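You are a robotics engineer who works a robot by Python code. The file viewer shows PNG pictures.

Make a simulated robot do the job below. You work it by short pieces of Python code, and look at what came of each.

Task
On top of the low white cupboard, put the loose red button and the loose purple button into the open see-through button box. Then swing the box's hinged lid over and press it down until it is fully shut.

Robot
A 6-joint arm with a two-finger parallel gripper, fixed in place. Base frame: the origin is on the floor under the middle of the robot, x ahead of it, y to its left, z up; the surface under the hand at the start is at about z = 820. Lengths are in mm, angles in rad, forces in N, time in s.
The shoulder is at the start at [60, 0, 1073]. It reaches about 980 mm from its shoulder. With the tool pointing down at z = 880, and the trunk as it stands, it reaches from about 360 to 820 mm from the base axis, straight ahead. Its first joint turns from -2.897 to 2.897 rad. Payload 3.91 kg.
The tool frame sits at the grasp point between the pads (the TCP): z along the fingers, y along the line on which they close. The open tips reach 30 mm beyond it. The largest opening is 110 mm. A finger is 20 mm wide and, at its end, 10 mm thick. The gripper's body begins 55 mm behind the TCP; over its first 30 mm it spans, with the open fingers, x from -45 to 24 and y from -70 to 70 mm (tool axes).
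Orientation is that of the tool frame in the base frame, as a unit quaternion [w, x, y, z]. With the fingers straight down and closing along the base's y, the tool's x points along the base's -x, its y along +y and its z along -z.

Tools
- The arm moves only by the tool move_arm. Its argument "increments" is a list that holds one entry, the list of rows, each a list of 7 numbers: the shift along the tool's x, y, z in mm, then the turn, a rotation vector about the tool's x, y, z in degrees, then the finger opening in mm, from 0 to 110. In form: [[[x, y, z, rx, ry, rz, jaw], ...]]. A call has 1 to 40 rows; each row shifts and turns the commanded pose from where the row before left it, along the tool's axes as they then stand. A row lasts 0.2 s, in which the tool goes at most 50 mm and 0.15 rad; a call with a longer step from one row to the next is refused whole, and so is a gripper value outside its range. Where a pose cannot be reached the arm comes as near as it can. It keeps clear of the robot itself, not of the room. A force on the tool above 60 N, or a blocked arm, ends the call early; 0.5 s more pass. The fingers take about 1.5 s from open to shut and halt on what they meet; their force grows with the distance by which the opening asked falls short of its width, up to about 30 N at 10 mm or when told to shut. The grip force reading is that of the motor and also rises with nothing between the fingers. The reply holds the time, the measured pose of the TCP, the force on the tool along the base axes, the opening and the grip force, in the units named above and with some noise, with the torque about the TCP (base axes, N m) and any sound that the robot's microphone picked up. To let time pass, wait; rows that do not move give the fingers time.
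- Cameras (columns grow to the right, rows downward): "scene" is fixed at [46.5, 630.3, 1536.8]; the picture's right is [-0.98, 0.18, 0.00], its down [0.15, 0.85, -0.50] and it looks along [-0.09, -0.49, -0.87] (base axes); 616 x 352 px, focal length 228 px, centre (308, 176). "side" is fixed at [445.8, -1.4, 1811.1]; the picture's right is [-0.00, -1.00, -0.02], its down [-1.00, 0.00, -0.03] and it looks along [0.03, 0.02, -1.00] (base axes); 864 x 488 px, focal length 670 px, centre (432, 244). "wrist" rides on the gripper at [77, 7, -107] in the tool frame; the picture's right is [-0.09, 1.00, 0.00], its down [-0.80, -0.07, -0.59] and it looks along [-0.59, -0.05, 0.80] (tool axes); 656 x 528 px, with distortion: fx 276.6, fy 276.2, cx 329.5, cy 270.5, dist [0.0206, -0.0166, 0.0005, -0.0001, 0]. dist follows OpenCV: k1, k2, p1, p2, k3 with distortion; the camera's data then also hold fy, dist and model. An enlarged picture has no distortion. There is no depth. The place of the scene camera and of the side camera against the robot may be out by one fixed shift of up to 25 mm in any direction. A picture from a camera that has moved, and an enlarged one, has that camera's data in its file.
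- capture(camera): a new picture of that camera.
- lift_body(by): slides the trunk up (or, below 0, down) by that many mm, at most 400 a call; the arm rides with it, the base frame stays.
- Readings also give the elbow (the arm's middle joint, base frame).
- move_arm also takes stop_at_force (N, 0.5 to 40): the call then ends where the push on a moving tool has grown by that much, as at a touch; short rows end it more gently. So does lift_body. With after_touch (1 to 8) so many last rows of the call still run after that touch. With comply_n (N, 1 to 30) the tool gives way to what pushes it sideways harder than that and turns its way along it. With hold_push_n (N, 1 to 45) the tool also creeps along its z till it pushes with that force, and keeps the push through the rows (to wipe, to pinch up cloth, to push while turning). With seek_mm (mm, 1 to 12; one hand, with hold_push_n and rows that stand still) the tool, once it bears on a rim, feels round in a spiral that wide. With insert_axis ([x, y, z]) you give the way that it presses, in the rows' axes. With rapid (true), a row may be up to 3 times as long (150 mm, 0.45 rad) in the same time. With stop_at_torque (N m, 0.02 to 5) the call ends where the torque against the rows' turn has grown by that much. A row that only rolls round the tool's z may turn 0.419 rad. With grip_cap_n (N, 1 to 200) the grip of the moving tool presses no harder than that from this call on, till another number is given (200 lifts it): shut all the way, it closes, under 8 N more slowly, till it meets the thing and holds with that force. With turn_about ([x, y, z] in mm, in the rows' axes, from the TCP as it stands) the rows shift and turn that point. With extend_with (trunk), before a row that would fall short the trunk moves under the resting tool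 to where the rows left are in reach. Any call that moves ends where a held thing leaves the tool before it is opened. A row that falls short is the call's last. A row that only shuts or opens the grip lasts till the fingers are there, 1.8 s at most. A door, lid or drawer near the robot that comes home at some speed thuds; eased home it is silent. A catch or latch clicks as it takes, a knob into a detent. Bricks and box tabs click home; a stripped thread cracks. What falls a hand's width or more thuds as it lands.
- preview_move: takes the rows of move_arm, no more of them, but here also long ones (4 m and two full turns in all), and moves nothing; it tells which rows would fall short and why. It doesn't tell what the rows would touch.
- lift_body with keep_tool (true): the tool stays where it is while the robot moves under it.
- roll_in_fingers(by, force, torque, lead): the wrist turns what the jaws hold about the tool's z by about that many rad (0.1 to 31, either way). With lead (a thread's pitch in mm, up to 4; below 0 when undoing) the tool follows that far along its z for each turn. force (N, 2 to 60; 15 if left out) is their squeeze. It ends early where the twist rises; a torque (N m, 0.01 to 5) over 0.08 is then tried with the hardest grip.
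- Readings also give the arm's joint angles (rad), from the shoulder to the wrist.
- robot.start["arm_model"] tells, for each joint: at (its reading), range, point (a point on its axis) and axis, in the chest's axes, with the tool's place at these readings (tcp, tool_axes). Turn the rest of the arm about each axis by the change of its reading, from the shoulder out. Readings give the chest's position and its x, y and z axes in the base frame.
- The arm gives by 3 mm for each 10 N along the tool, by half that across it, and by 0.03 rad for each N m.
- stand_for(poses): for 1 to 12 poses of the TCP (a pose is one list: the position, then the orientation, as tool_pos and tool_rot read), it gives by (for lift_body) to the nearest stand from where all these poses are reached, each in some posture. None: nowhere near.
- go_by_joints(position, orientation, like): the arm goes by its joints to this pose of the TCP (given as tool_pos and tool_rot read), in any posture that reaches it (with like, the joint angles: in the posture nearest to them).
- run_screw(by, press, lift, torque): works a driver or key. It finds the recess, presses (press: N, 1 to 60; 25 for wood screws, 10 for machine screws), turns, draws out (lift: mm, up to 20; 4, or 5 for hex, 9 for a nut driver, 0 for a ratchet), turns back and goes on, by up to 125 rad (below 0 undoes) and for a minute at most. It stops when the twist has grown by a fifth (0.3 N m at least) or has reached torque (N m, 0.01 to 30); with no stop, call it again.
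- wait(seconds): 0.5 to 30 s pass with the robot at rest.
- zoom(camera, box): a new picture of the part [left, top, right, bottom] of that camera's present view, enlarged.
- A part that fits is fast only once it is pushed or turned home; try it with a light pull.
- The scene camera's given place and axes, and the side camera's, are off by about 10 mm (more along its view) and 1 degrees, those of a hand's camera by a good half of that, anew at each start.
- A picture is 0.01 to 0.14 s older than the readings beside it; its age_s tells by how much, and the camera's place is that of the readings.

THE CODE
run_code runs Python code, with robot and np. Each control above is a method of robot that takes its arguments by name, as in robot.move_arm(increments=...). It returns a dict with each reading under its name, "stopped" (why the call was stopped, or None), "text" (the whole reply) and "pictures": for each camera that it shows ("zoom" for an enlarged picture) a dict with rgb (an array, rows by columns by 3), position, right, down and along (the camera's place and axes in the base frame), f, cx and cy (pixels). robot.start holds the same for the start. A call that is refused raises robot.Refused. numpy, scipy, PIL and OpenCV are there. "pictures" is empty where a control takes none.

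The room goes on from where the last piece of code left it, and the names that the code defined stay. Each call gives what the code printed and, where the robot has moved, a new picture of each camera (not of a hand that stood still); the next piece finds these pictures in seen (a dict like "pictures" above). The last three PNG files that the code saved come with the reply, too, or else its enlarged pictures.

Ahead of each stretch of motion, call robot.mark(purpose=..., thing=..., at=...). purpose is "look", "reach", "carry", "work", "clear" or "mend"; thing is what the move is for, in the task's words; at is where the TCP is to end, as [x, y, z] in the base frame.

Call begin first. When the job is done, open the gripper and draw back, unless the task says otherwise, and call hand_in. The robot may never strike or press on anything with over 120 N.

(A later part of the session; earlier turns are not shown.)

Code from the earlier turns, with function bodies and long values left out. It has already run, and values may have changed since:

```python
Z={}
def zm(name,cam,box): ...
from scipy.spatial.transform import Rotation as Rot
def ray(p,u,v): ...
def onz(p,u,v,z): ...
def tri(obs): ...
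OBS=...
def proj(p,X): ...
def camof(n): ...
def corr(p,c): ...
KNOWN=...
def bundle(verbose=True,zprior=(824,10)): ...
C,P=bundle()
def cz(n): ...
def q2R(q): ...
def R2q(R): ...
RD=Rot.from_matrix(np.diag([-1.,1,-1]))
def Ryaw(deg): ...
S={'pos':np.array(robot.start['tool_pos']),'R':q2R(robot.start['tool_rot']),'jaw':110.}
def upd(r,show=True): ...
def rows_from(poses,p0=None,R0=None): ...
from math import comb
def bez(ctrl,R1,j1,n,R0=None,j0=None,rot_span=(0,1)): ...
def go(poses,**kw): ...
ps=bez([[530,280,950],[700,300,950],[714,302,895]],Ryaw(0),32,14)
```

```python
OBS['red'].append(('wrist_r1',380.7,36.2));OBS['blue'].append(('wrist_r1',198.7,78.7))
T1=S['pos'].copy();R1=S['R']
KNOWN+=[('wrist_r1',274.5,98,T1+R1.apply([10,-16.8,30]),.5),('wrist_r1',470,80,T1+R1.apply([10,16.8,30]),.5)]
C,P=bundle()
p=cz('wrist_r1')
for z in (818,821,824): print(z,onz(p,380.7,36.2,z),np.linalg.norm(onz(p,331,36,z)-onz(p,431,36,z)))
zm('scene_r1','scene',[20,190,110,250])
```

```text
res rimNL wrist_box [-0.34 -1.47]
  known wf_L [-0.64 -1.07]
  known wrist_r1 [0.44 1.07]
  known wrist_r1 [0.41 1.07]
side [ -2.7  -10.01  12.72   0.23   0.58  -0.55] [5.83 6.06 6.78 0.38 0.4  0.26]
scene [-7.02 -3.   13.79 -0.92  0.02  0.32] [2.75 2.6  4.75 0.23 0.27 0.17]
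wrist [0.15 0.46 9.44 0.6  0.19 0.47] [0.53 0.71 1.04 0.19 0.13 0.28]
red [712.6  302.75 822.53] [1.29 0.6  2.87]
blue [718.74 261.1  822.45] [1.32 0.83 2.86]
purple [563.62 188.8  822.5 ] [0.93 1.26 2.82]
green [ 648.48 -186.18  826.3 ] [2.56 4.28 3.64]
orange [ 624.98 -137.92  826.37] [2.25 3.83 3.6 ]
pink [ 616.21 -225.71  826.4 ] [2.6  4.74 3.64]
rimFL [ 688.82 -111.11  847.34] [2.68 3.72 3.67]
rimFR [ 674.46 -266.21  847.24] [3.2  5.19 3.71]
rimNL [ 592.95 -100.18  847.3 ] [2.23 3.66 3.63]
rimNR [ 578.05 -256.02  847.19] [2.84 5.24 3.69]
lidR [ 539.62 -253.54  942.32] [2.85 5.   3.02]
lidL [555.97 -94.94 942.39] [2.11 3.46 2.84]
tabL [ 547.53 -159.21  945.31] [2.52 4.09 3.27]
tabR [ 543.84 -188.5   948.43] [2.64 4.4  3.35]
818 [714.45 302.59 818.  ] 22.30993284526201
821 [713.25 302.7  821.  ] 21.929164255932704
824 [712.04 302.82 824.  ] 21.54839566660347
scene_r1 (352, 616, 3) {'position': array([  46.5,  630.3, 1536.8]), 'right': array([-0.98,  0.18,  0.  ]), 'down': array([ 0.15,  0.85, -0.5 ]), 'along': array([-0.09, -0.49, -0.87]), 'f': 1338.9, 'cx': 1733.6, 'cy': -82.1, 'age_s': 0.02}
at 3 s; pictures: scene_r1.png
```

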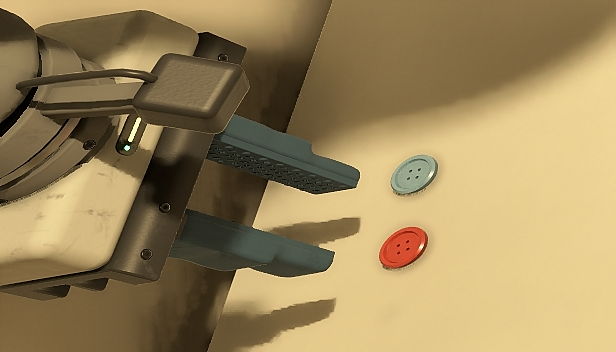

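```python
def descend(xy,R,j,zs):
    p0=S['pos'].copy();out=[];R0=S['R'];rv=(R0.inv()*R).as_rotvec()
    for z in zs:
        s=min(1,(p0[2]-z)/max(1,(p0[2]-zs[2])))
        out.append((np.r_[p0[:2]+(np.array(xy)-p0[:2])*s,z],R0*Rot.from_rotvec(rv*s),j))
    return out
robot.mark(purpose='reach',thing='loose red button',at=[713,302.7,849.5])
r=go(descend([713,302.7],Ryaw(0),32,[885,875,865,859,856]+list(np.arange(854.5,844,-1.0))),stop_at_force=2.5)
print(r['stopped'])
zm('wrist_r2','wrist',[260,190,400,303]);zm('scene_r2','scene',[40,200,110,245])
```

```text
time: 7.1
tool_pos: [712.2, 302.5, 850.7]
tool_rot: [0.0, -0.001, 1.0, 0.0]
wrist_force: [-0.8, -0.6, 0.1]
torque: [0.01, 0.02, -0.04]
opening: 31.7
grasp_force: 0.0
joint angles: [-0.436, 1.138, 0.0, 0.953, 0.0, 1.051, 0.436]
elbow: [403.3, 161.9, 1210.0]
joints allow a turn about the tool's z of: [2.443, -3.316]
trunk travel left (down, up): [-498.0, 112.0]
chest position: [-0.5, 0.2, 1072.0]
chest axes: [[1.0, -0.0002, -0.0001], [0.0002, 1.0, 0.0], [0.0001, 0.0, 1.0]]
stopped in row 14: the force on the tool changed by as much as was asked; the commanded pose now lies on the row's line, as far along as the tool got
stopped in row 14: the force on the tool changed by as much as was asked; the commanded pose now lies on the row's line, as far along as the tool got
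wrist_r2 (527, 656, 3) {'position': array([633.2, 310.6, 957.4]), 'right': array([ 0.09,  1.  , -0.  ]), 'down': array([ 0.8 , -0.07,  0.59]), 'along': array([ 0.59, -0.05, -0.8 ]), 'f': 1290.6, 'cx': 325.6, 'cy': 375.5, 'age_s': 0.037}
scene_r2 (352, 616, 3) {'position': array([  46.5,  630.3, 1536.8]), 'right': array([-0.98,  0.18,  0.  ]), 'down': array([ 0.15,  0.85, -0.5 ]), 'along': array([-0.09, -0.49, -0.87]), 'f': 1785.1, 'cx': 2130.6, 'cy': -187.7, 'age_s': 0.04}
at 7 s; pictures: scene, wrist, side, wrist_r2.png, scene_r2.png
```

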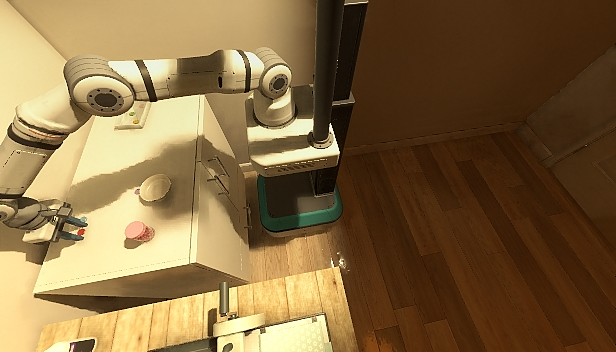

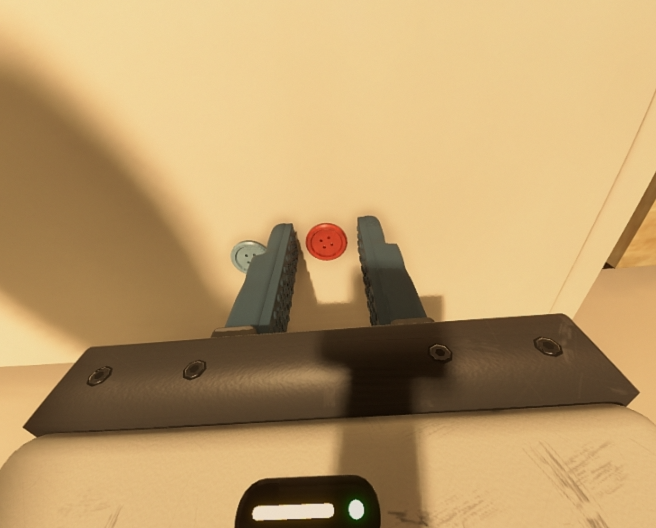

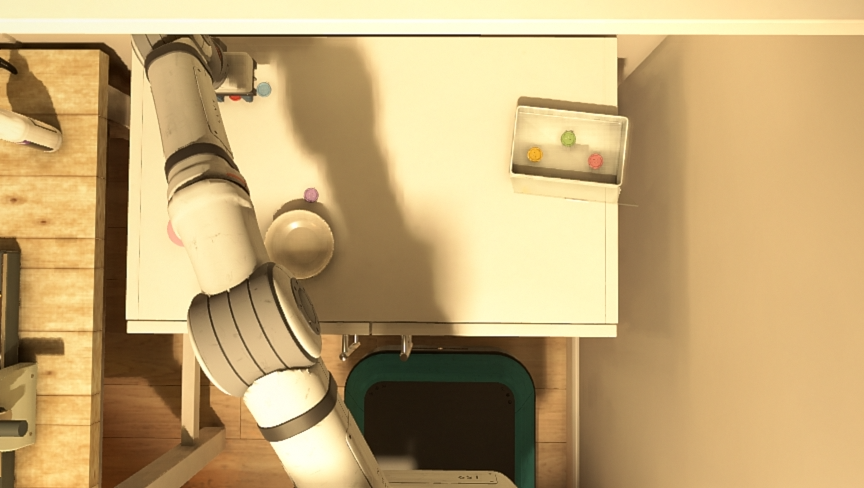

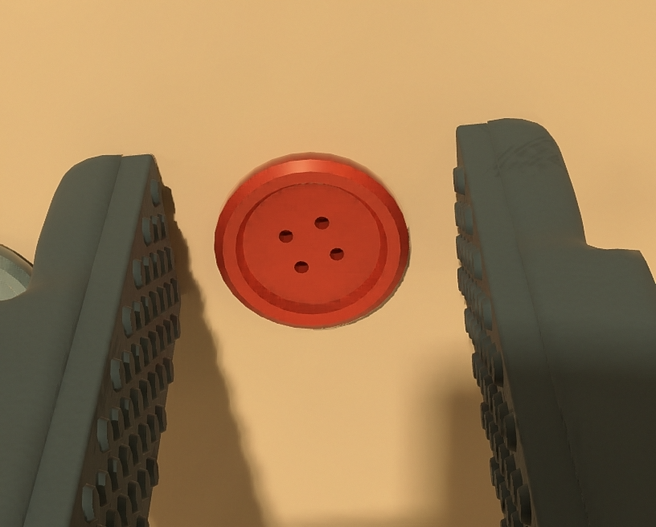

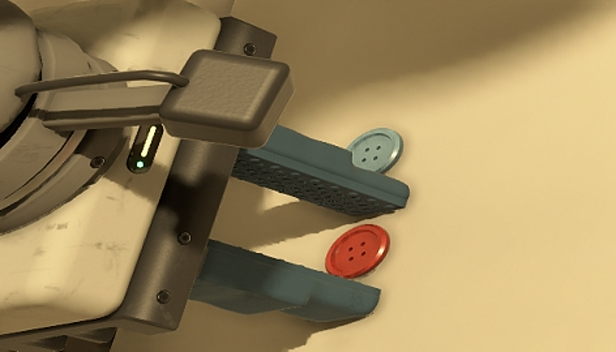

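```python
OBS['red'].append(('wrist_r2',311.4,245))
robot.mark(purpose='reach',thing='loose red button',at=[712.2,302.5,850.7])
r=upd(robot.move_arm(increments=[[[0,0,0,0,0,0,0]]],grip_cap_n=12));S['jaw']=0
zm('wrist_r3','wrist',[260,190,400,303])
C,P=bundle(zprior=(822.5,.7))
```

```text
time: 8.2
tool_pos: [712.7, 302.6, 850.8]
tool_rot: [0.0, -0.001, 1.0, 0.0]
wrist_force: [-0.4, 0.6, 1.0]
mean force: [-0.35, -0.21, 0.64]
torque: [-0.02, 0.01, -0.01]
opening: 20.8
grasp_force: 10.5
joint angles: [-0.435, 1.14, 0.0, 0.949, 0.0, 1.052, 0.435]
elbow: [403.2, 160.8, 1206.2]
joints allow a turn about the tool's z of: [2.443, -3.316]
trunk travel left (down, up): [-498.0, 112.0]
chest position: [-0.4, 0.3, 1072.1]
chest axes: [[1.0, -0.0002, -0.0002], [0.0002, 1.0, 0.0], [0.0002, 0.0, 1.0]]
wrist_r3 (527, 656, 3) {'position': array([635. , 310.8, 956.9]), 'right': array([0.09, 1.  , 0.  ]), 'down': array([ 0.8 , -0.07,  0.59]), 'along': array([ 0.59, -0.05, -0.8 ]), 'f': 1290.6, 'cx': 325.6, 'cy': 375.5, 'age_s': 0.05}
  res rimNL wrist_box [-0.36 -1.47]
  known wf_L [-0.66 -1.09]
  known wrist_r1 [0.43 1.07]
  known wrist_r1 [0.41 1.08]
side [-3.14 -9.93 12.47  0.24  0.61 -0.57] [5.75 5.91 5.68 0.36 0.38 0.26]
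scene [-6.85 -2.73 13.93 -0.89  0.    0.32] [2.68 2.5  2.76 0.22 0.2  0.17]
wrist [0.22 0.41 9.49 0.59 0.17 0.44] [0.47 0.58 0.98 0.09 0.1  0.27]
red [712.69 302.63 822.52] [0.69 0.48 0.67]
blue [718.82 261.02 822.44] [0.8  0.58 0.77]
purple [563.72 188.66 822.49] [0.87 0.92 0.77]
green [ 648.67 -186.39  826.48] [2.5  2.84 2.21]
orange [ 625.15 -138.1   826.54] [2.21 2.53 2.18]
pink [ 616.4  -225.94  826.57] [2.57 3.2  2.24]
rimFL [ 688.98 -111.25  847.51] [2.57 2.62 2.42]
rimFR [ 674.68 -266.45  847.43] [3.13 3.63 2.45]
rimNL [ 593.1  -100.33  847.47] [2.2  2.57 2.4 ]
rimNR [ 578.24 -256.25  847.37] [2.83 3.74 2.47]
lidR [ 539.79 -253.72  942.49] [2.83 3.78 2.47]
lidL [556.09 -95.04 942.55] [2.09 2.68 2.25]
tabL [ 547.67 -159.35  945.48] [2.51 3.16 2.83]
tabR [ 543.98 -188.64  948.61] [2.62 3.4  2.92]
at 8 s; pictures: scene, wrist, side, wrist_r3.png
```

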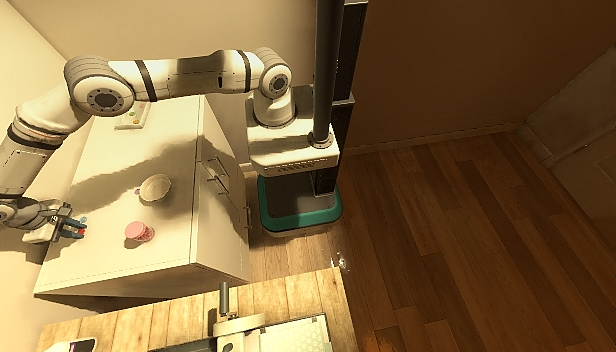

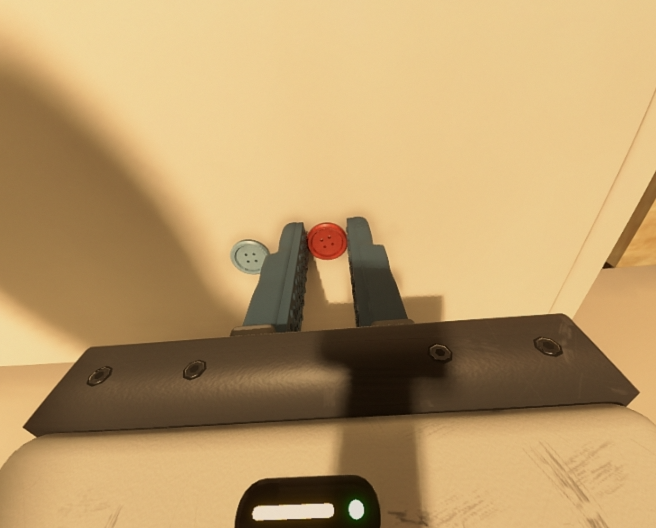

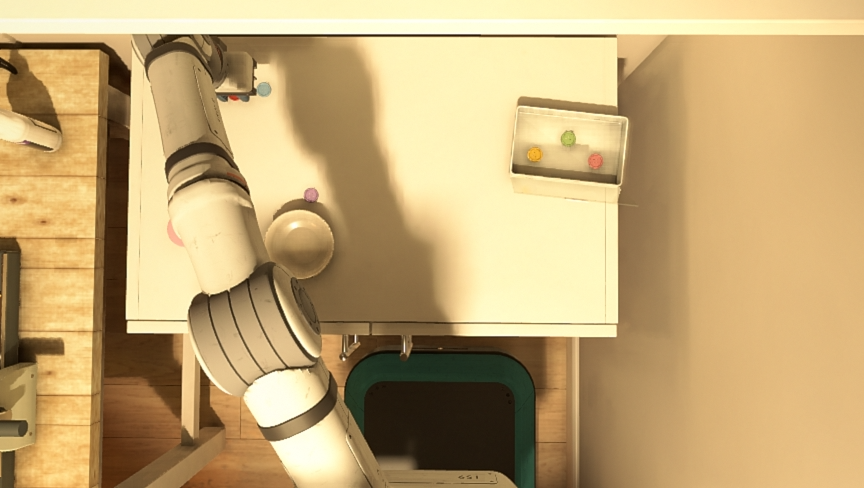

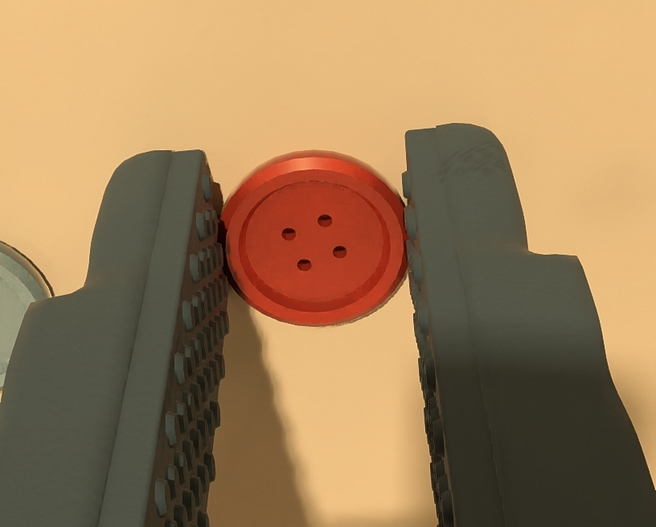

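```python
ps=bez([[712,302,975],[660,-190,965],[653,-229,903]],Ryaw(-5.5),0,22,rot_span=(.1,.9))
print(np.array([p[0] for p in ps])[[0,1,2,3,5,10,15,17,19,20]])
pv=robot.preview_move(increments=[rows_from(ps)]);print(pv['text'])
if 'every row' in pv['text']:
    robot.mark(purpose='carry',thing='loose red button',at=[653,-229,855])
    r=go(ps)
    zm('wrist_b1','wrist',[190,40,560,337]);zm('scene_b1','scene',[50,50,190,135]);zm('side_b1','side',[480,60,700,220])
```

```text
[[ 712.67  302.45  854.28]
 [ 712.41  300.55  864.08]
 [ 711.59  293.43  878.18]
 [ 709.96  278.8   893.19]
 [ 704.64  230.1   918.24]
 [ 685.1    50.17  946.77]
 [ 664.9  -132.08  938.09]
 [ 658.66 -185.73  926.62]
 [ 654.44 -219.39  912.22]
 [ 653.35 -226.93  905.77]]
every row is in reach
time: 13.1
tool_pos: [649.3, -229.5, 902.2]
tool_rot: [0.001, 0.051, 0.999, -0.002]
wrist_force: [-0.9, -0.3, 0.3]
torque: [-0.01, -0.01, -0.01]
opening: 20.8
grasp_force: 10.4
joint angles: [0.37, 0.834, 0.0, 1.428, -0.003, 0.878, -0.267]
elbow: [359.2, -117.1, 1313.0]
joints allow a turn about the tool's z of: [3.142, -2.618]
trunk travel left (down, up): [-498.0, 112.0]
chest position: [-0.4, 0.2, 1072.1]
chest axes: [[1.0, -0.0001, -0.0001], [0.0001, 1.0, 0.0], [0.0001, 0.0, 1.0]]
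wrist_b1 (527, 656, 3) {'position': array([ 572. , -213.5, 1008.4]), 'right': array([ 0.19,  0.98, -0.  ]), 'down': array([ 0.79, -0.15,  0.6 ]), 'along': array([ 0.58, -0.11, -0.8 ]), 'f': 488.5, 'cx': 246.1, 'cy': 409.9, 'age_s': 0.043}
scene_b1 (352, 616, 3) {'position': array([  46.5,  630.3, 1536.8]), 'right': array([-0.98,  0.18,  0.  ]), 'down': array([ 0.15,  0.85, -0.5 ]), 'along': array([-0.09, -0.49, -0.87]), 'f': 945.1, 'cx': 1086.5, 'cy': 521.8, 'age_s': 0.046}
side_b1 (488, 864, 3) {'position': array([ 445.8,   -1.4, 1811.1]), 'right': array([-0.  , -1.  , -0.02]), 'down': array([-1.  ,  0.  , -0.03]), 'along': array([ 0.03,  0.02, -1.  ]), 'f': 2044.7, 'cx': -49.9, 'cy': 561.2, 'age_s': 0.024}
at 13 s; pictures: scene, wrist, side, wrist_b1.png, scene_b1.png, side_b1.png
```

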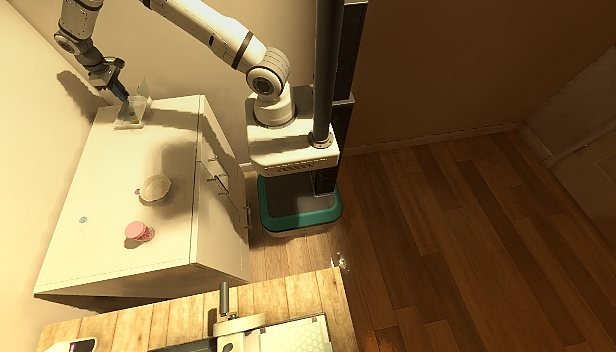

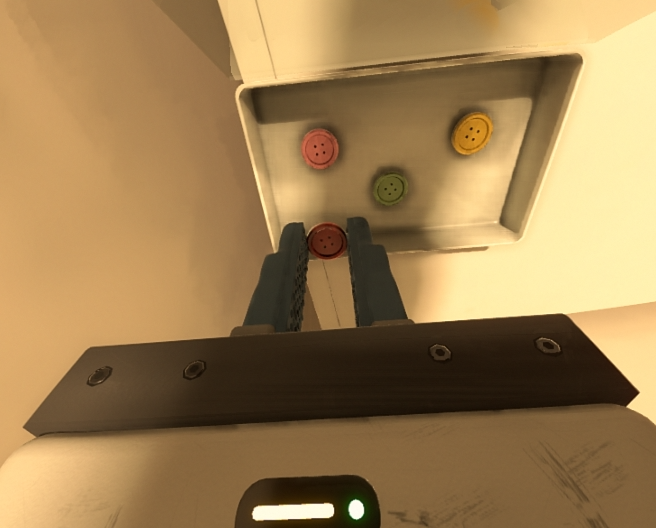

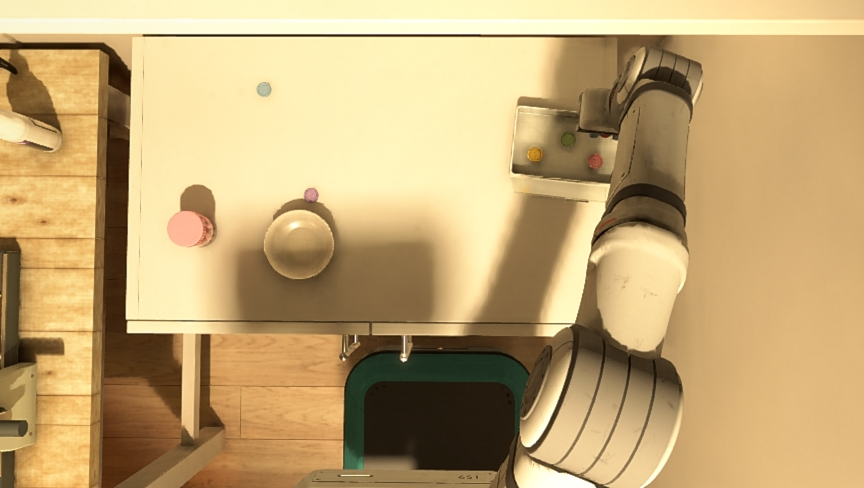

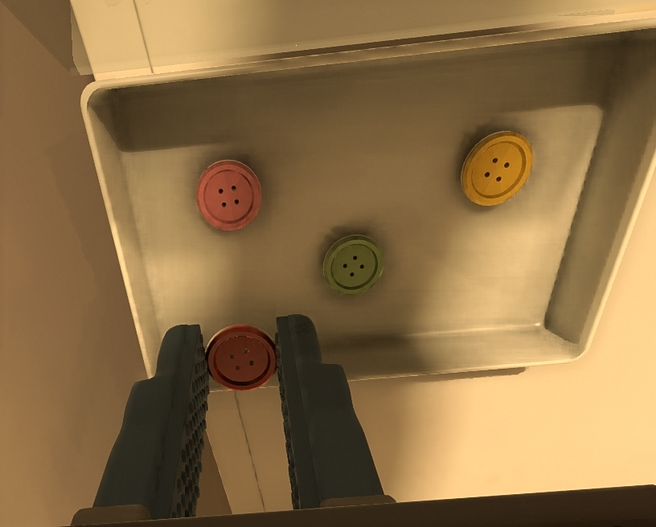

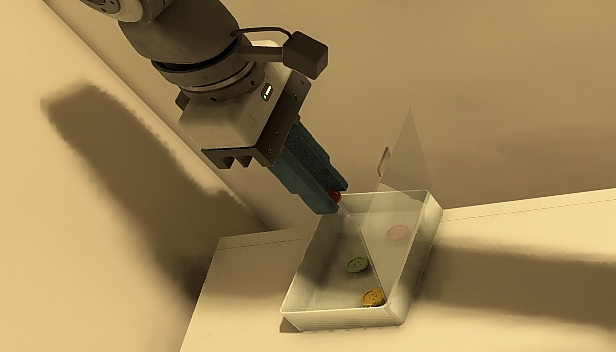

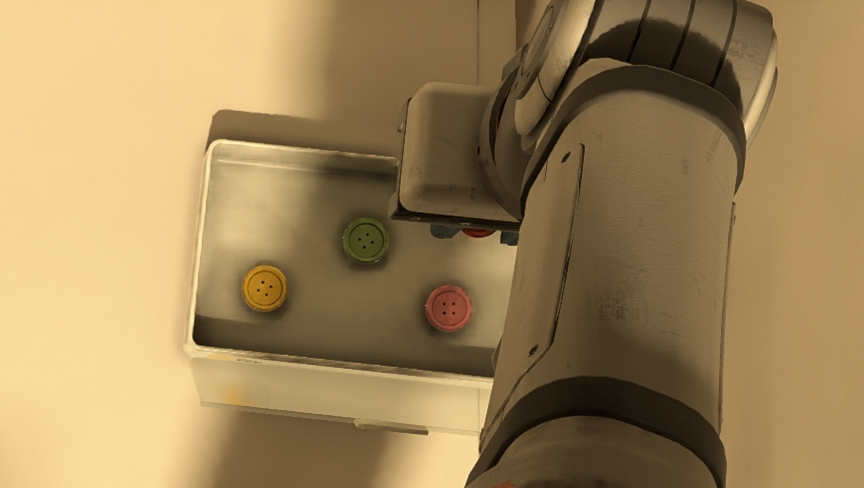

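```python
OBS['green'].append(('wrist_b1',353.5,266));OBS['orange'].append(('wrist_b1',496.8,169.8));OBS['pink'].append(('wrist_b1',228.8,196.3))
OBS['rimNR'].append(('wrist_b1',87,88));OBS['rimFL'].append(('wrist_b1',581,358))
C,P=bundle(zprior=(822.5,.7))
p=cz('wrist_b1')
for nm,u,v,z in [('floor FL',543,327,823),('floor NL',603,106,823),('floor NR',122,152,823),('floor F',400,337,823),('rim F',400,376,847),('rim R',120,250,847),('rim N',350,52,847),('rim L',620,270,847)]:
    print(nm,onz(p,u,v,z))
zm('wrist_h1','wrist',[200,0,420,177]);zm('wrist_h2','wrist',[436,0,656,177]);zm('scene_cam','scene',[95,52,165,112])
```

```text
res rimNL wrist_box [-0.36 -1.49]
  known wf_L [-0.56 -0.88]
  known wf_R [-0.39 -0.9 ]
  known wrist_r1 [0.45 1.15]
  known wrist_r1 [0.36 1.04]
side [ -1.24 -10.39  11.66   0.14   0.49  -0.4 ] [4.97 5.38 1.68 0.32 0.28 0.08]
scene [-7.56 -2.77 11.91 -0.99  0.15  0.44] [2.1  2.3  1.91 0.12 0.12 0.11]
wrist [0.18 0.57 9.24 0.64 0.15 0.64] [0.39 0.56 0.93 0.08 0.07 0.07]
red [712.71 302.55 822.36] [0.69 0.47 0.66]
blue [718.69 260.87 822.24] [0.74 0.53 0.74]
purple [563.22 188.87 822.3 ] [0.67 0.58 0.73]
green [ 647.17 -186.89  825.32] [0.77 0.52 1.21]
orange [ 623.86 -138.52  825.42] [0.73 0.52 1.17]
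pink [ 614.73 -226.43  825.38] [0.76 0.55 1.24]
rimFL [ 688.03 -111.75  846.63] [1.2  1.01 1.4 ]
rimFR [ 672.89 -266.91  846.42] [1.31 1.46 1.52]
rimNL [ 591.86 -100.64  846.52] [1.28 1.28 1.51]
rimNR [ 576.46 -256.38  846.39] [1.05 1.21 1.53]
lidR [ 538.11 -254.22  941.51] [1.55 1.82 1.94]
lidL [554.98 -95.52 941.64] [1.27 1.68 1.77]
tabL [ 546.34 -159.84  944.54] [1.57 1.86 2.41]
tabR [ 542.57 -189.17  947.61] [1.6  1.92 2.46]
floor FL [ 688.27 -113.32  823.  ]
floor NL [ 612.27 -106.64  823.  ]
floor NR [ 594.98 -257.93  823.  ]
floor F [ 681.33 -170.    823.  ]
rim F [ 683.87 -176.22  847.  ]
rim R [ 618.77 -262.11  847.  ]
rim N [ 582.43 -187.34  847.  ]
rim L [ 657.   -105.48  847.  ]
wrist_h1 (527, 656, 3) {'position': array([ 572. , -213.5, 1008.4]), 'right': array([ 0.19,  0.98, -0.  ]), 'down': array([ 0.79, -0.15,  0.6 ]), 'along': array([ 0.58, -0.11, -0.8 ]), 'f': 820.8, 'cx': 385.9, 'cy': 804.1, 'age_s': 0.043}
wrist_h2 (527, 656, 3) {'position': array([ 572. , -213.5, 1008.4]), 'right': array([ 0.19,  0.98, -0.  ]), 'down': array([ 0.79, -0.15,  0.6 ]), 'along': array([ 0.58, -0.11, -0.8 ]), 'f': 738.0, 'cx': -280.5, 'cy': 775.8, 'age_s': 0.043}
scene_cam (352, 616, 3) {'position': array([  46.5,  630.3, 1536.8]), 'right': array([-0.98,  0.18,  0.  ]), 'down': array([ 0.15,  0.85, -0.5 ]), 'along': array([-0.09, -0.49, -0.87]), 'f': 1338.9, 'cx': 1352.3, 'cy': 727.5, 'age_s': 0.046}
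at 13 s; pictures: wrist_h1.png, wrist_h2.png, scene_cam.png
```

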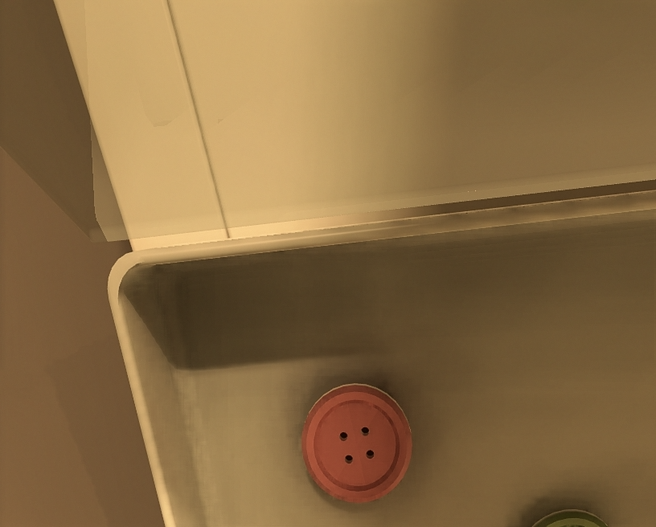

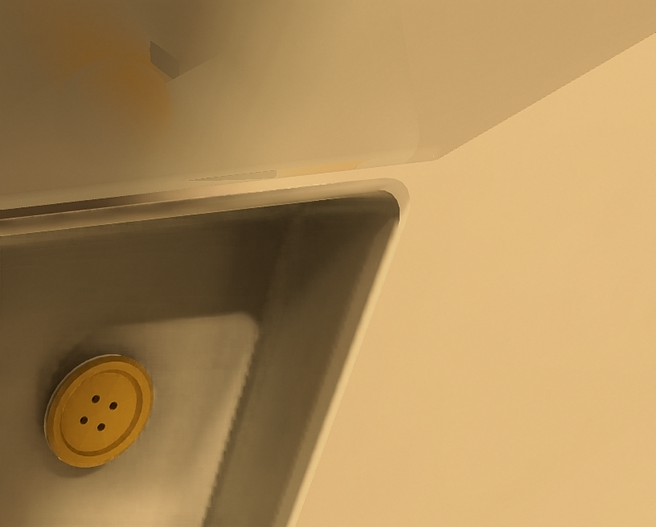

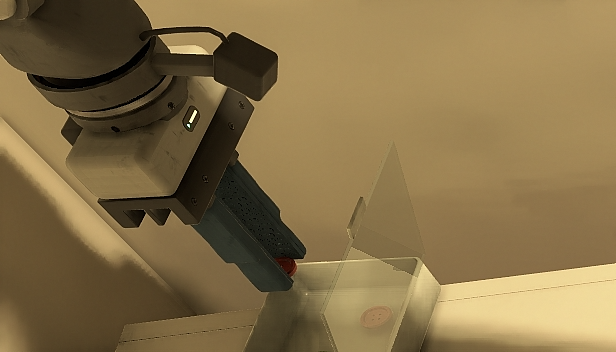

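```python
robot.mark(purpose='carry',thing='loose red button',at=[655,-229,854])
r=go(descend([655.5,-229],S['R'],0,[894,885,875,866,860,857,855.3,854.2]),stop_at_force=2.5)
zm('wrist_b2','wrist',[200,130,460,339]);zm('scene_b2','scene',[80,60,185,135])
```

```text
time: 15.9
tool_pos: [655.1, -226.5, 854.8]
tool_rot: [0.001, 0.051, 0.999, -0.002]
wrist_force: [-0.3, 0.9, -0.5]
torque: [0.0, 0.02, -0.03]
opening: 20.8
grasp_force: 10.6
joint angles: [0.365, 0.92, 0.0, 1.407, -0.003, 0.813, -0.262]
elbow: [376.9, -119.7, 1286.9]
joints allow a turn about the tool's z of: [3.142, -2.618]
trunk travel left (down, up): [-498.0, 112.0]
chest position: [-0.4, 0.2, 1072.1]
chest axes: [[1.0, -0.0001, -0.0002], [0.0001, 1.0, 0.0], [0.0002, 0.0, 1.0]]
wrist_b2 (527, 656, 3) {'position': array([ 579.2, -211.4,  961. ]), 'right': array([ 0.19,  0.98, -0.  ]), 'down': array([ 0.79, -0.15,  0.6 ]), 'along': array([ 0.58, -0.12, -0.8 ]), 'f': 698.9, 'cx': 326.6, 'cy': 354.3, 'age_s': 0.02}
scene_b2 (352, 616, 3) {'position': array([  46.5,  630.3, 1536.8]), 'right': array([-0.98,  0.18,  0.  ]), 'down': array([ 0.15,  0.85, -0.5 ]), 'along': array([-0.09, -0.49, -0.87]), 'f': 1071.1, 'cx': 1131.7, 'cy': 544.4, 'age_s': 0.022}
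at 16 s; pictures: scene, wrist, side, wrist_b2.png, scene_b2.png
```

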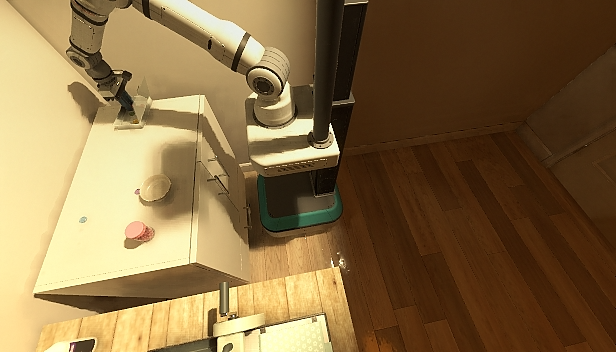

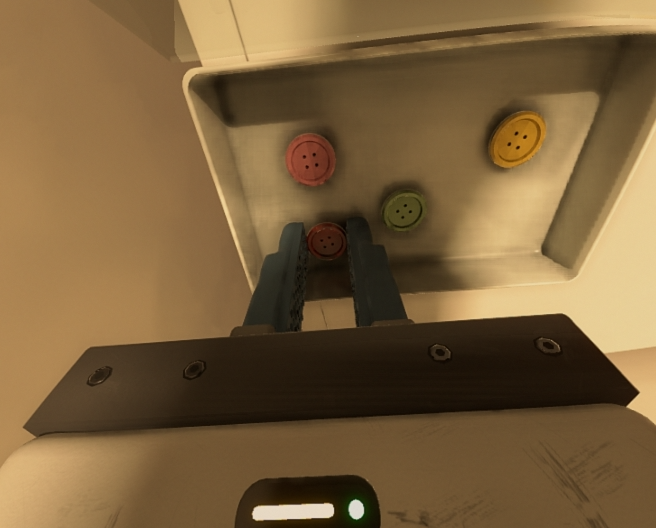

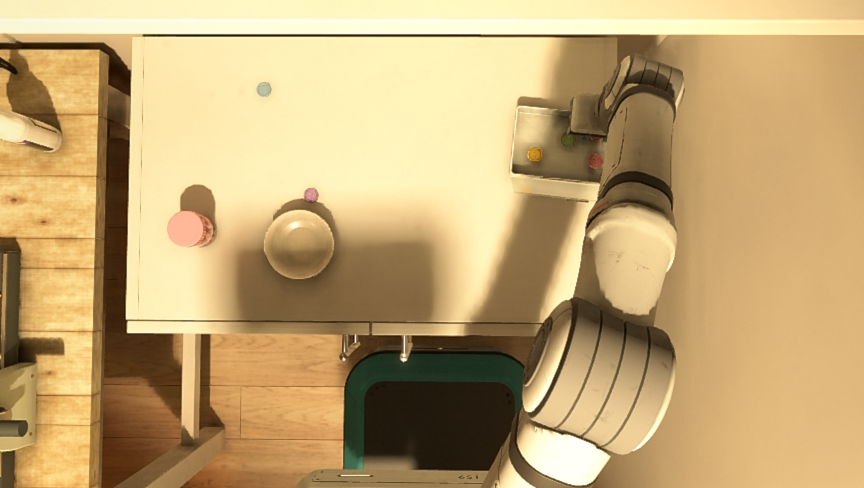

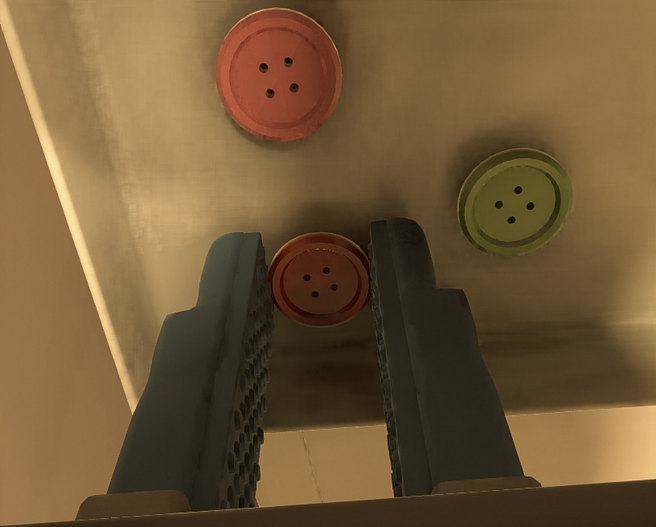

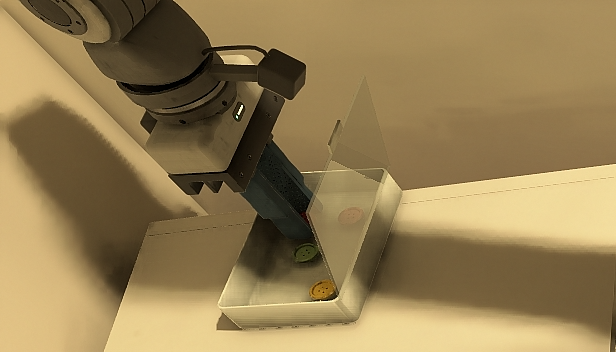

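```python
OBS['green'].append(('wrist_b2',514.6,205));OBS['pink'].append(('wrist_b2',279,77.7))
ps=bez([[655,-227,950],[660,-227,975],[640,0,940],[563,189,965],[563.5,189,895]],Ryaw(-6),34,22)
ps=[(p,R,28 if k<4 else 34) for k,(p,R,j) in enumerate(ps)]
print(np.array([p[0] for p in ps]))
pv=robot.preview_move(increments=[rows_from(ps)]);print(pv['text'])
if 'every row' in pv['text']:
    robot.mark(purpose='clear',thing='loose red button',at=[655,-226.5,855])
    robot.move_arm(increments=[[[0,0,0,0,0,0,28]]]);S['jaw']=28
    robot.mark(purpose='reach',thing='loose purple button',at=[563.5,189,850.7])
    r=go(ps)
    zm('wrist_p1','wrist',[200,90,460,299]);zm('side_box2','side',[490,80,660,220])
```

```text
[[ 655.1  -226.52  857.86]
 [ 655.12 -226.52  866.67]
 [ 655.19 -226.18  880.65]
 [ 655.26 -224.01  899.08]
 [ 654.88 -215.38  919.79]
 [ 653.06 -195.43  936.02]
 [ 649.69 -168.23  945.  ]
 [ 645.16 -137.7   949.6 ]
 [ 639.69 -105.29  951.74]
 [ 633.43  -71.78  952.36]
 [ 626.49  -37.82  951.95]
 [ 619.01   -3.99  950.74]
 [ 611.13   29.12  948.87]
 [ 603.01   60.95  946.32]
 [ 594.86   90.9   943.04]
 [ 586.88  118.38  938.83]
 [ 579.37  142.72  933.42]
 [ 572.68  163.1   926.36]
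 [ 567.4   178.28  917.17]
 [ 564.36  186.6   906.49]
 [ 563.54  188.85  898.06]
 [ 563.5   189.    895.  ]]
every row is in reach
time: 21.1
tool_pos: [564.3, 187.8, 895.5]
tool_rot: [0.001, 0.051, 0.999, 0.001]
wrist_force: [0.7, -0.7, 0.5]
torque: [0.02, -0.01, 0.02]
opening: 33.5
grasp_force: 0.0
joint angles: [-0.356, 0.663, 0.0, 1.803, 0.002, 0.674, 0.457]
elbow: [320.8, 95.0, 1364.5]
joints allow a turn about the tool's z of: [2.443, -3.491]
trunk travel left (down, up): [-498.0, 112.0]
chest position: [-0.4, 0.2, 1072.1]
chest axes: [[1.0, 0.0, -0.0002], [0.0, 1.0, 0.0], [0.0002, 0.0, 1.0]]
wrist_p1 (527, 656, 3) {'position': array([ 486.3,  201.2, 1002.2]), 'right': array([0.19, 0.98, 0.  ]), 'down': array([ 0.79, -0.15,  0.6 ]), 'along': array([ 0.59, -0.11, -0.8 ]), 'f': 699.6, 'cx': 326.6, 'cy': 455.0, 'age_s': 0.031}
side_box2 (488, 864, 3) {'position': array([ 445.8,   -1.4, 1811.1]), 'right': array([-0.  , -1.  , -0.02]), 'down': array([-1.  ,  0.  , -0.03]), 'along': array([ 0.03,  0.02, -1.  ]), 'f': 2336.8, 'cx': -66.5, 'cy': 571.7, 'age_s': 0.046}
at 21 s; pictures: scene, wrist, side, wrist_p1.png, side_box2.png
```

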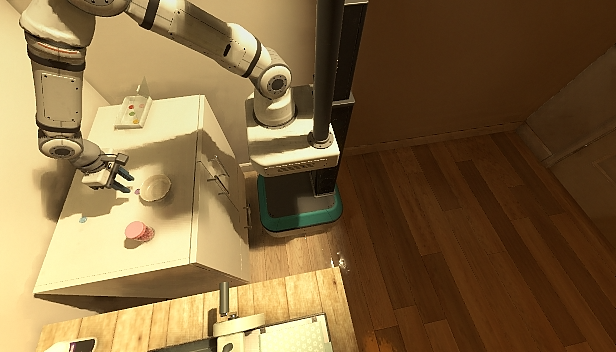

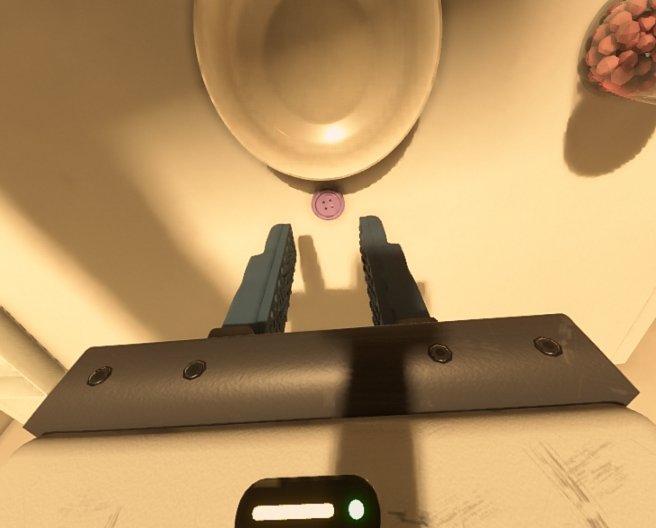

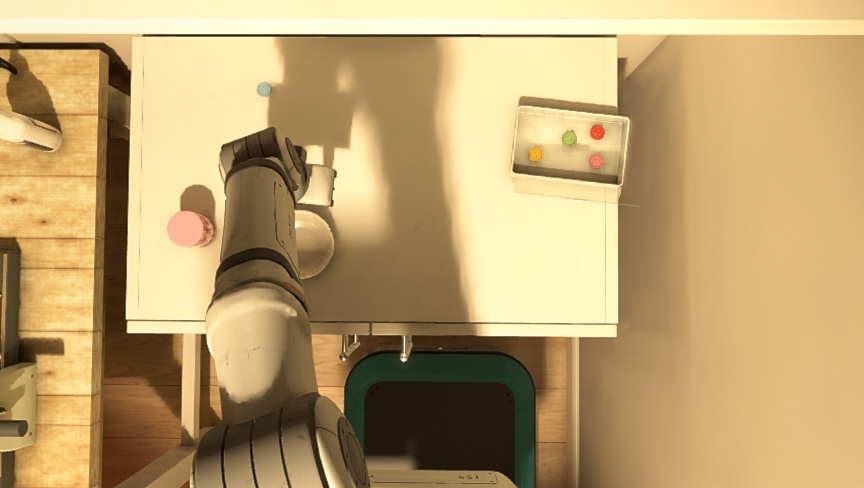

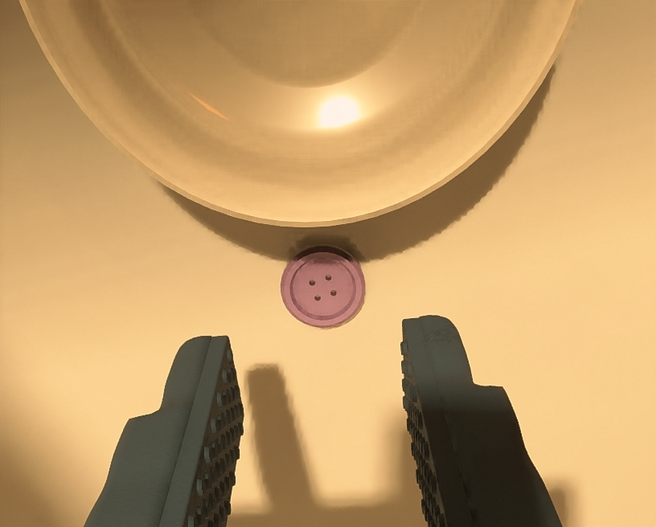

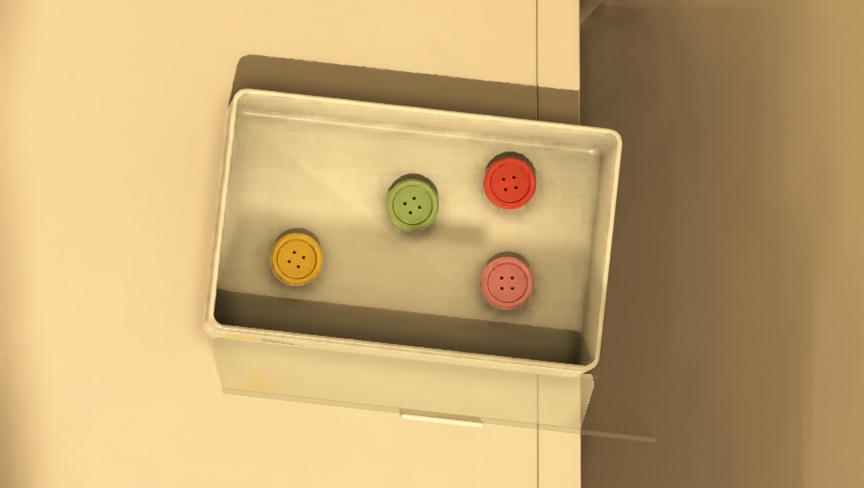

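```python
OBS['green'].pop();OBS['pink'].pop()
p=cz('wrist_b2');print('green at release',onz(p,514.6,205,825.3),'pink',onz(p,279,77.7,825.3),P['green'],P['pink'])
print('right rim',onz(p,60,180,846.5),onz(p,130,390,846.5))
p=cz('side_box2');print('now',onz(p,412.5,205,825.3),onz(p,507,283,825.3),onz(p,296.5,259,825.3),'red',onz(p,510,183,825.3))
p=cz('wrist_p1');print('purple',onz(p,322.8,288,822.4),'bowl rim',onz(p,315,226,849))
# finger profile from the wrist picture (front face, tool x=+10)
p=cz('wrist_r1')
for u,v in [(470,80),(520,80),(551,155),(586,160),(608,230),(655,335)]:
    o,d=ray(p,u,v);o=R1.inv().apply(o-T1);d=R1.inv().apply(d);print(o+d*(10-o[0])/d[0])
```

```text
green at release [ 648.41 -186.53  825.3 ] pink [ 615.82 -226.38  825.3 ] [ 647.17 -186.89  825.32] [ 614.73 -226.43  825.38]
right rim [ 619.14 -262.21  846.5 ] [ 662.32 -266.67  846.5 ]
now [ 647.21 -188.47  825.3 ] [ 614.55 -227.86  825.3 ] [ 624.25 -139.99  825.3 ] red [ 656.65 -229.22  825.3 ]
purple [562.47 187.04 822.4 ] bowl rim [537.99 190.19 849.  ]
[10.   16.67 32.46]
[10.   25.02 30.6 ]
[10.   25.92  5.04]
[10.  30.5  2.8]
[ 10.    29.74 -14.41]
[ 10.    30.32 -33.92]
at 21 s; pictures: none, as the robot has not moved
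```

```python
robot.mark(purpose='reach',thing='loose purple button',at=[563,187.5,850.5])
r=go(descend([563,187.5],Ryaw(-6),34,[885,875,865,858,854.5,852.7,851.7,850.7,849.7,848.7]),stop_at_force=2.5)
zm('wrist_p2','wrist',[260,190,400,303])
```

```text
time: 24.1
tool_pos: [562.1, 187.2, 848.8]
tool_rot: [0.0, 0.056, 0.998, 0.001]
wrist_force: [-0.4, -0.2, 2.2]
torque: [-0.07, 0.0, 0.02]
opening: 33.5
grasp_force: 0.0
joint angles: [-0.358, 0.745, 0.0, 1.808, 0.002, 0.586, 0.468]
elbow: [339.6, 104.2, 1340.5]
joints allow a turn about the tool's z of: [2.443, -3.491]
trunk travel left (down, up): [-498.0, 112.0]
chest position: [-0.6, 0.2, 1072.1]
chest axes: [[1.0, 0.0, 0.0], [0.0, 1.0, 0.0], [0.0, 0.0, 1.0]]
wrist_p2 (527, 656, 3) {'position': array([485.3, 204.3, 956.5]), 'right': array([0.2 , 0.98, 0.  ]), 'down': array([ 0.79, -0.16,  0.59]), 'along': array([ 0.58, -0.12, -0.8 ]), 'f': 1290.6, 'cx': 325.6, 'cy': 375.5, 'age_s': 0.021}
at 24 s; pictures: scene, wrist, side, wrist_p2.png
```

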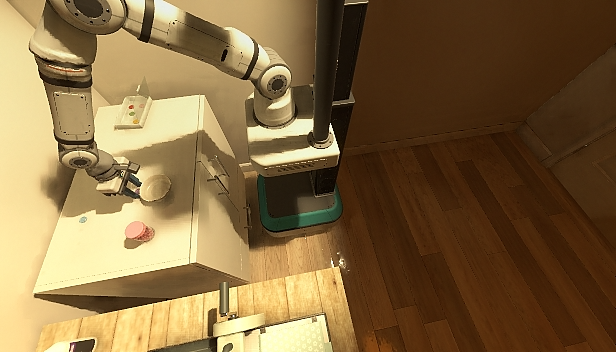

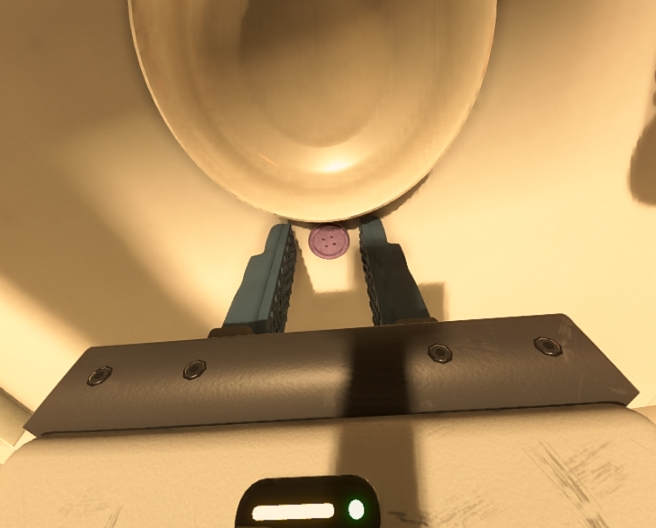

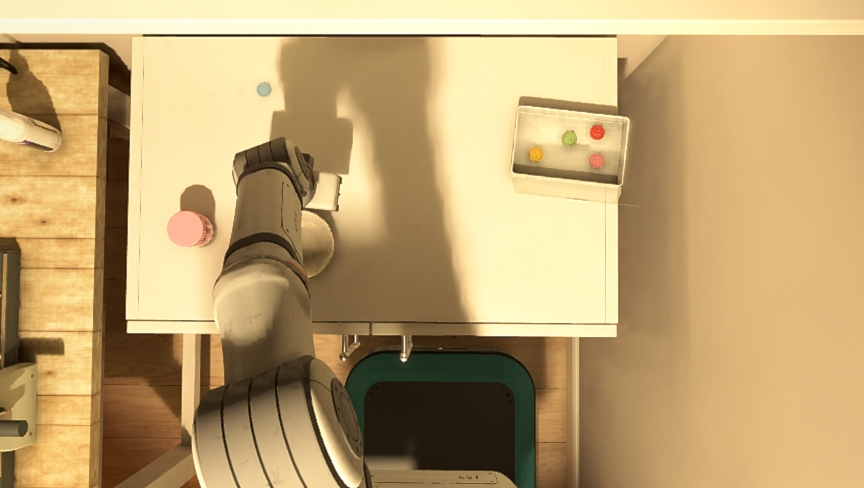

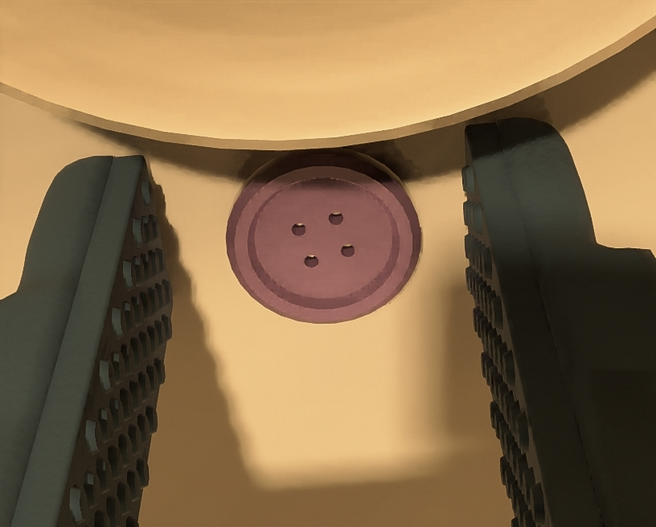

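```python
robot.mark(purpose='reach',thing='loose purple button',at=[562.3,187.3,849.5])
r=upd(robot.move_arm(increments=[[[0,0,-0.8,0,0,0,34],[0,0,0,0,0,0,0]]],grip_cap_n=12));S['jaw']=0
zm('wrist_p3','wrist',[260,190,400,303])
```

```text
time: 25.6
tool_pos: [561.6, 187.4, 848.8]
tool_rot: [0.0, 0.056, 0.998, 0.0]
wrist_force: [0.2, 0.5, 0.8]
torque: [0.01, -0.03, 0.0]
opening: 20.6
grasp_force: 11.6
joint angles: [-0.36, 0.744, 0.0, 1.81, 0.0, 0.588, 0.469]
elbow: [339.6, 104.2, 1340.5]
joints allow a turn about the tool's z of: [2.443, -3.491]
trunk travel left (down, up): [-498.0, 112.0]
chest position: [-0.4, 0.2, 1072.0]
chest axes: [[1.0, 0.0, -0.0001], [0.0, 1.0, 0.0], [0.0001, 0.0, 1.0]]
wrist_p3 (527, 656, 3) {'position': array([484.8, 204.6, 956.6]), 'right': array([ 0.2 ,  0.98, -0.  ]), 'down': array([ 0.79, -0.16,  0.59]), 'along': array([ 0.58, -0.12, -0.8 ]), 'f': 1290.6, 'cx': 325.6, 'cy': 375.5, 'age_s': 0.049}
at 26 s; pictures: scene, wrist, side, wrist_p3.png
```

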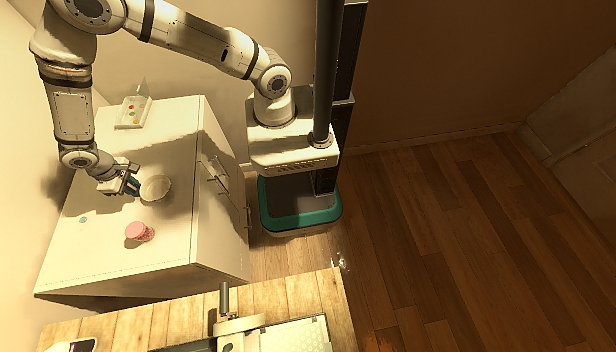

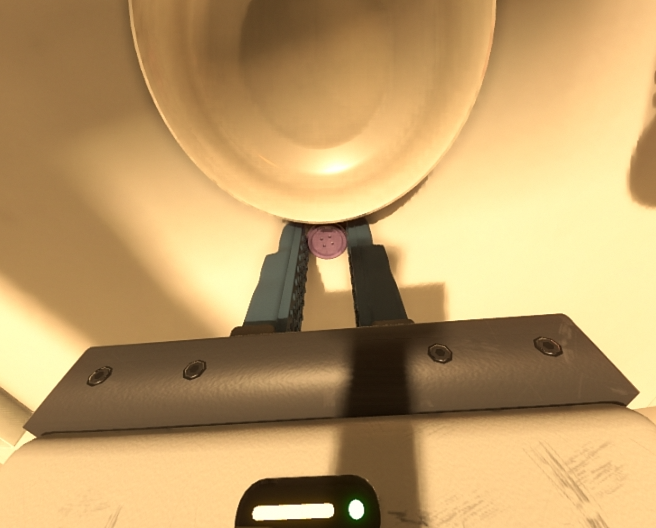

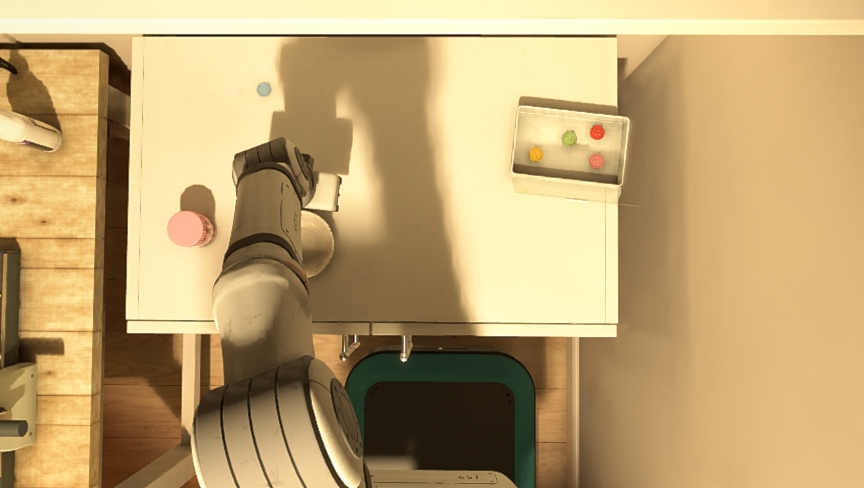

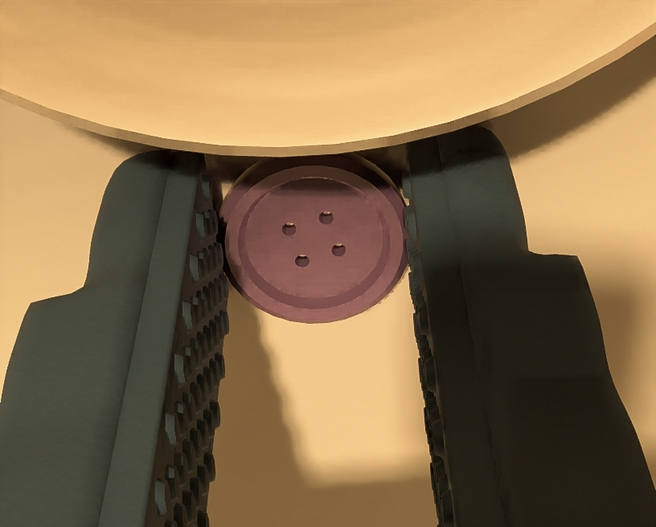

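```python
ps=bez([[565,187,965],[655,20,935],[662,-149,960],[662,-149,895]],S['R'],0,19)
print(np.array([p[0] for p in ps]))
pv=robot.preview_move(increments=[rows_from(ps)]);print(pv['text'])
if 'every row' in pv['text']:
    robot.mark(purpose='carry',thing='loose purple button',at=[662,-149,854])
    r=go(ps)
    zm('wrist_b3','wrist',[100,30,470,327]);zm('scene_b3','scene',[80,60,185,135])
```

```text
[[ 561.73  187.34  852.13]
 [ 562.42  186.53  861.58]
 [ 564.59  183.1   875.96]
 [ 569.42  174.29  892.8 ]
 [ 577.24  158.45  908.46]
 [ 587.09  136.58  920.67]
 [ 597.8   110.52  929.37]
 [ 608.62   81.73  935.24]
 [ 619.03   51.25  938.91]
 [ 628.68   19.98  940.84]
 [ 637.32  -11.26  941.28]
 [ 644.76  -41.67  940.34]
 [ 650.89  -70.43  937.96]
 [ 655.64  -96.65  933.89]
 [ 659.01 -119.24  927.66]
 [ 661.02 -136.55  918.64]
 [ 661.84 -146.22  907.42]
 [ 661.99 -148.83  898.33]
 [ 662.   -149.    895.  ]]
every row is in reach
time: 29.7
tool_pos: [665.5, -148.4, 896.4]
tool_rot: [0.0, 0.056, 0.998, 0.0]
wrist_force: [0.4, -0.1, -0.1]
torque: [0.01, -0.05, 0.01]
opening: 20.6
grasp_force: 12.0
joint angles: [0.241, 0.826, 0.0, 1.466, 0.0, 0.85, -0.133]
elbow: [372.0, -76.1, 1315.8]
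joints allow a turn about the tool's z of: [3.142, -2.793]
trunk travel left (down, up): [-498.0, 112.0]
chest position: [-0.4, 0.2, 1072.1]
chest axes: [[1.0, 0.0, -0.0002], [0.0, 1.0, 0.0], [0.0002, 0.0, 1.0]]
wrist_b3 (527, 656, 3) {'position': array([ 588.6, -133.9, 1001.9]), 'right': array([0.19, 0.98, 0.  ]), 'down': array([ 0.79, -0.16,  0.59]), 'along': array([ 0.58, -0.11, -0.8 ]), 'f': 487.7, 'cx': 407.9, 'cy': 427.7, 'age_s': 0.034}
scene_b3 (352, 616, 3) {'position': array([  46.5,  630.3, 1536.8]), 'right': array([-0.98,  0.18,  0.  ]), 'down': array([ 0.15,  0.85, -0.5 ]), 'along': array([-0.09, -0.49, -0.87]), 'f': 1071.1, 'cx': 1131.7, 'cy': 544.4, 'age_s': 0.037}
at 30 s; pictures: scene, wrist, side, wrist_b3.png, scene_b3.png
```

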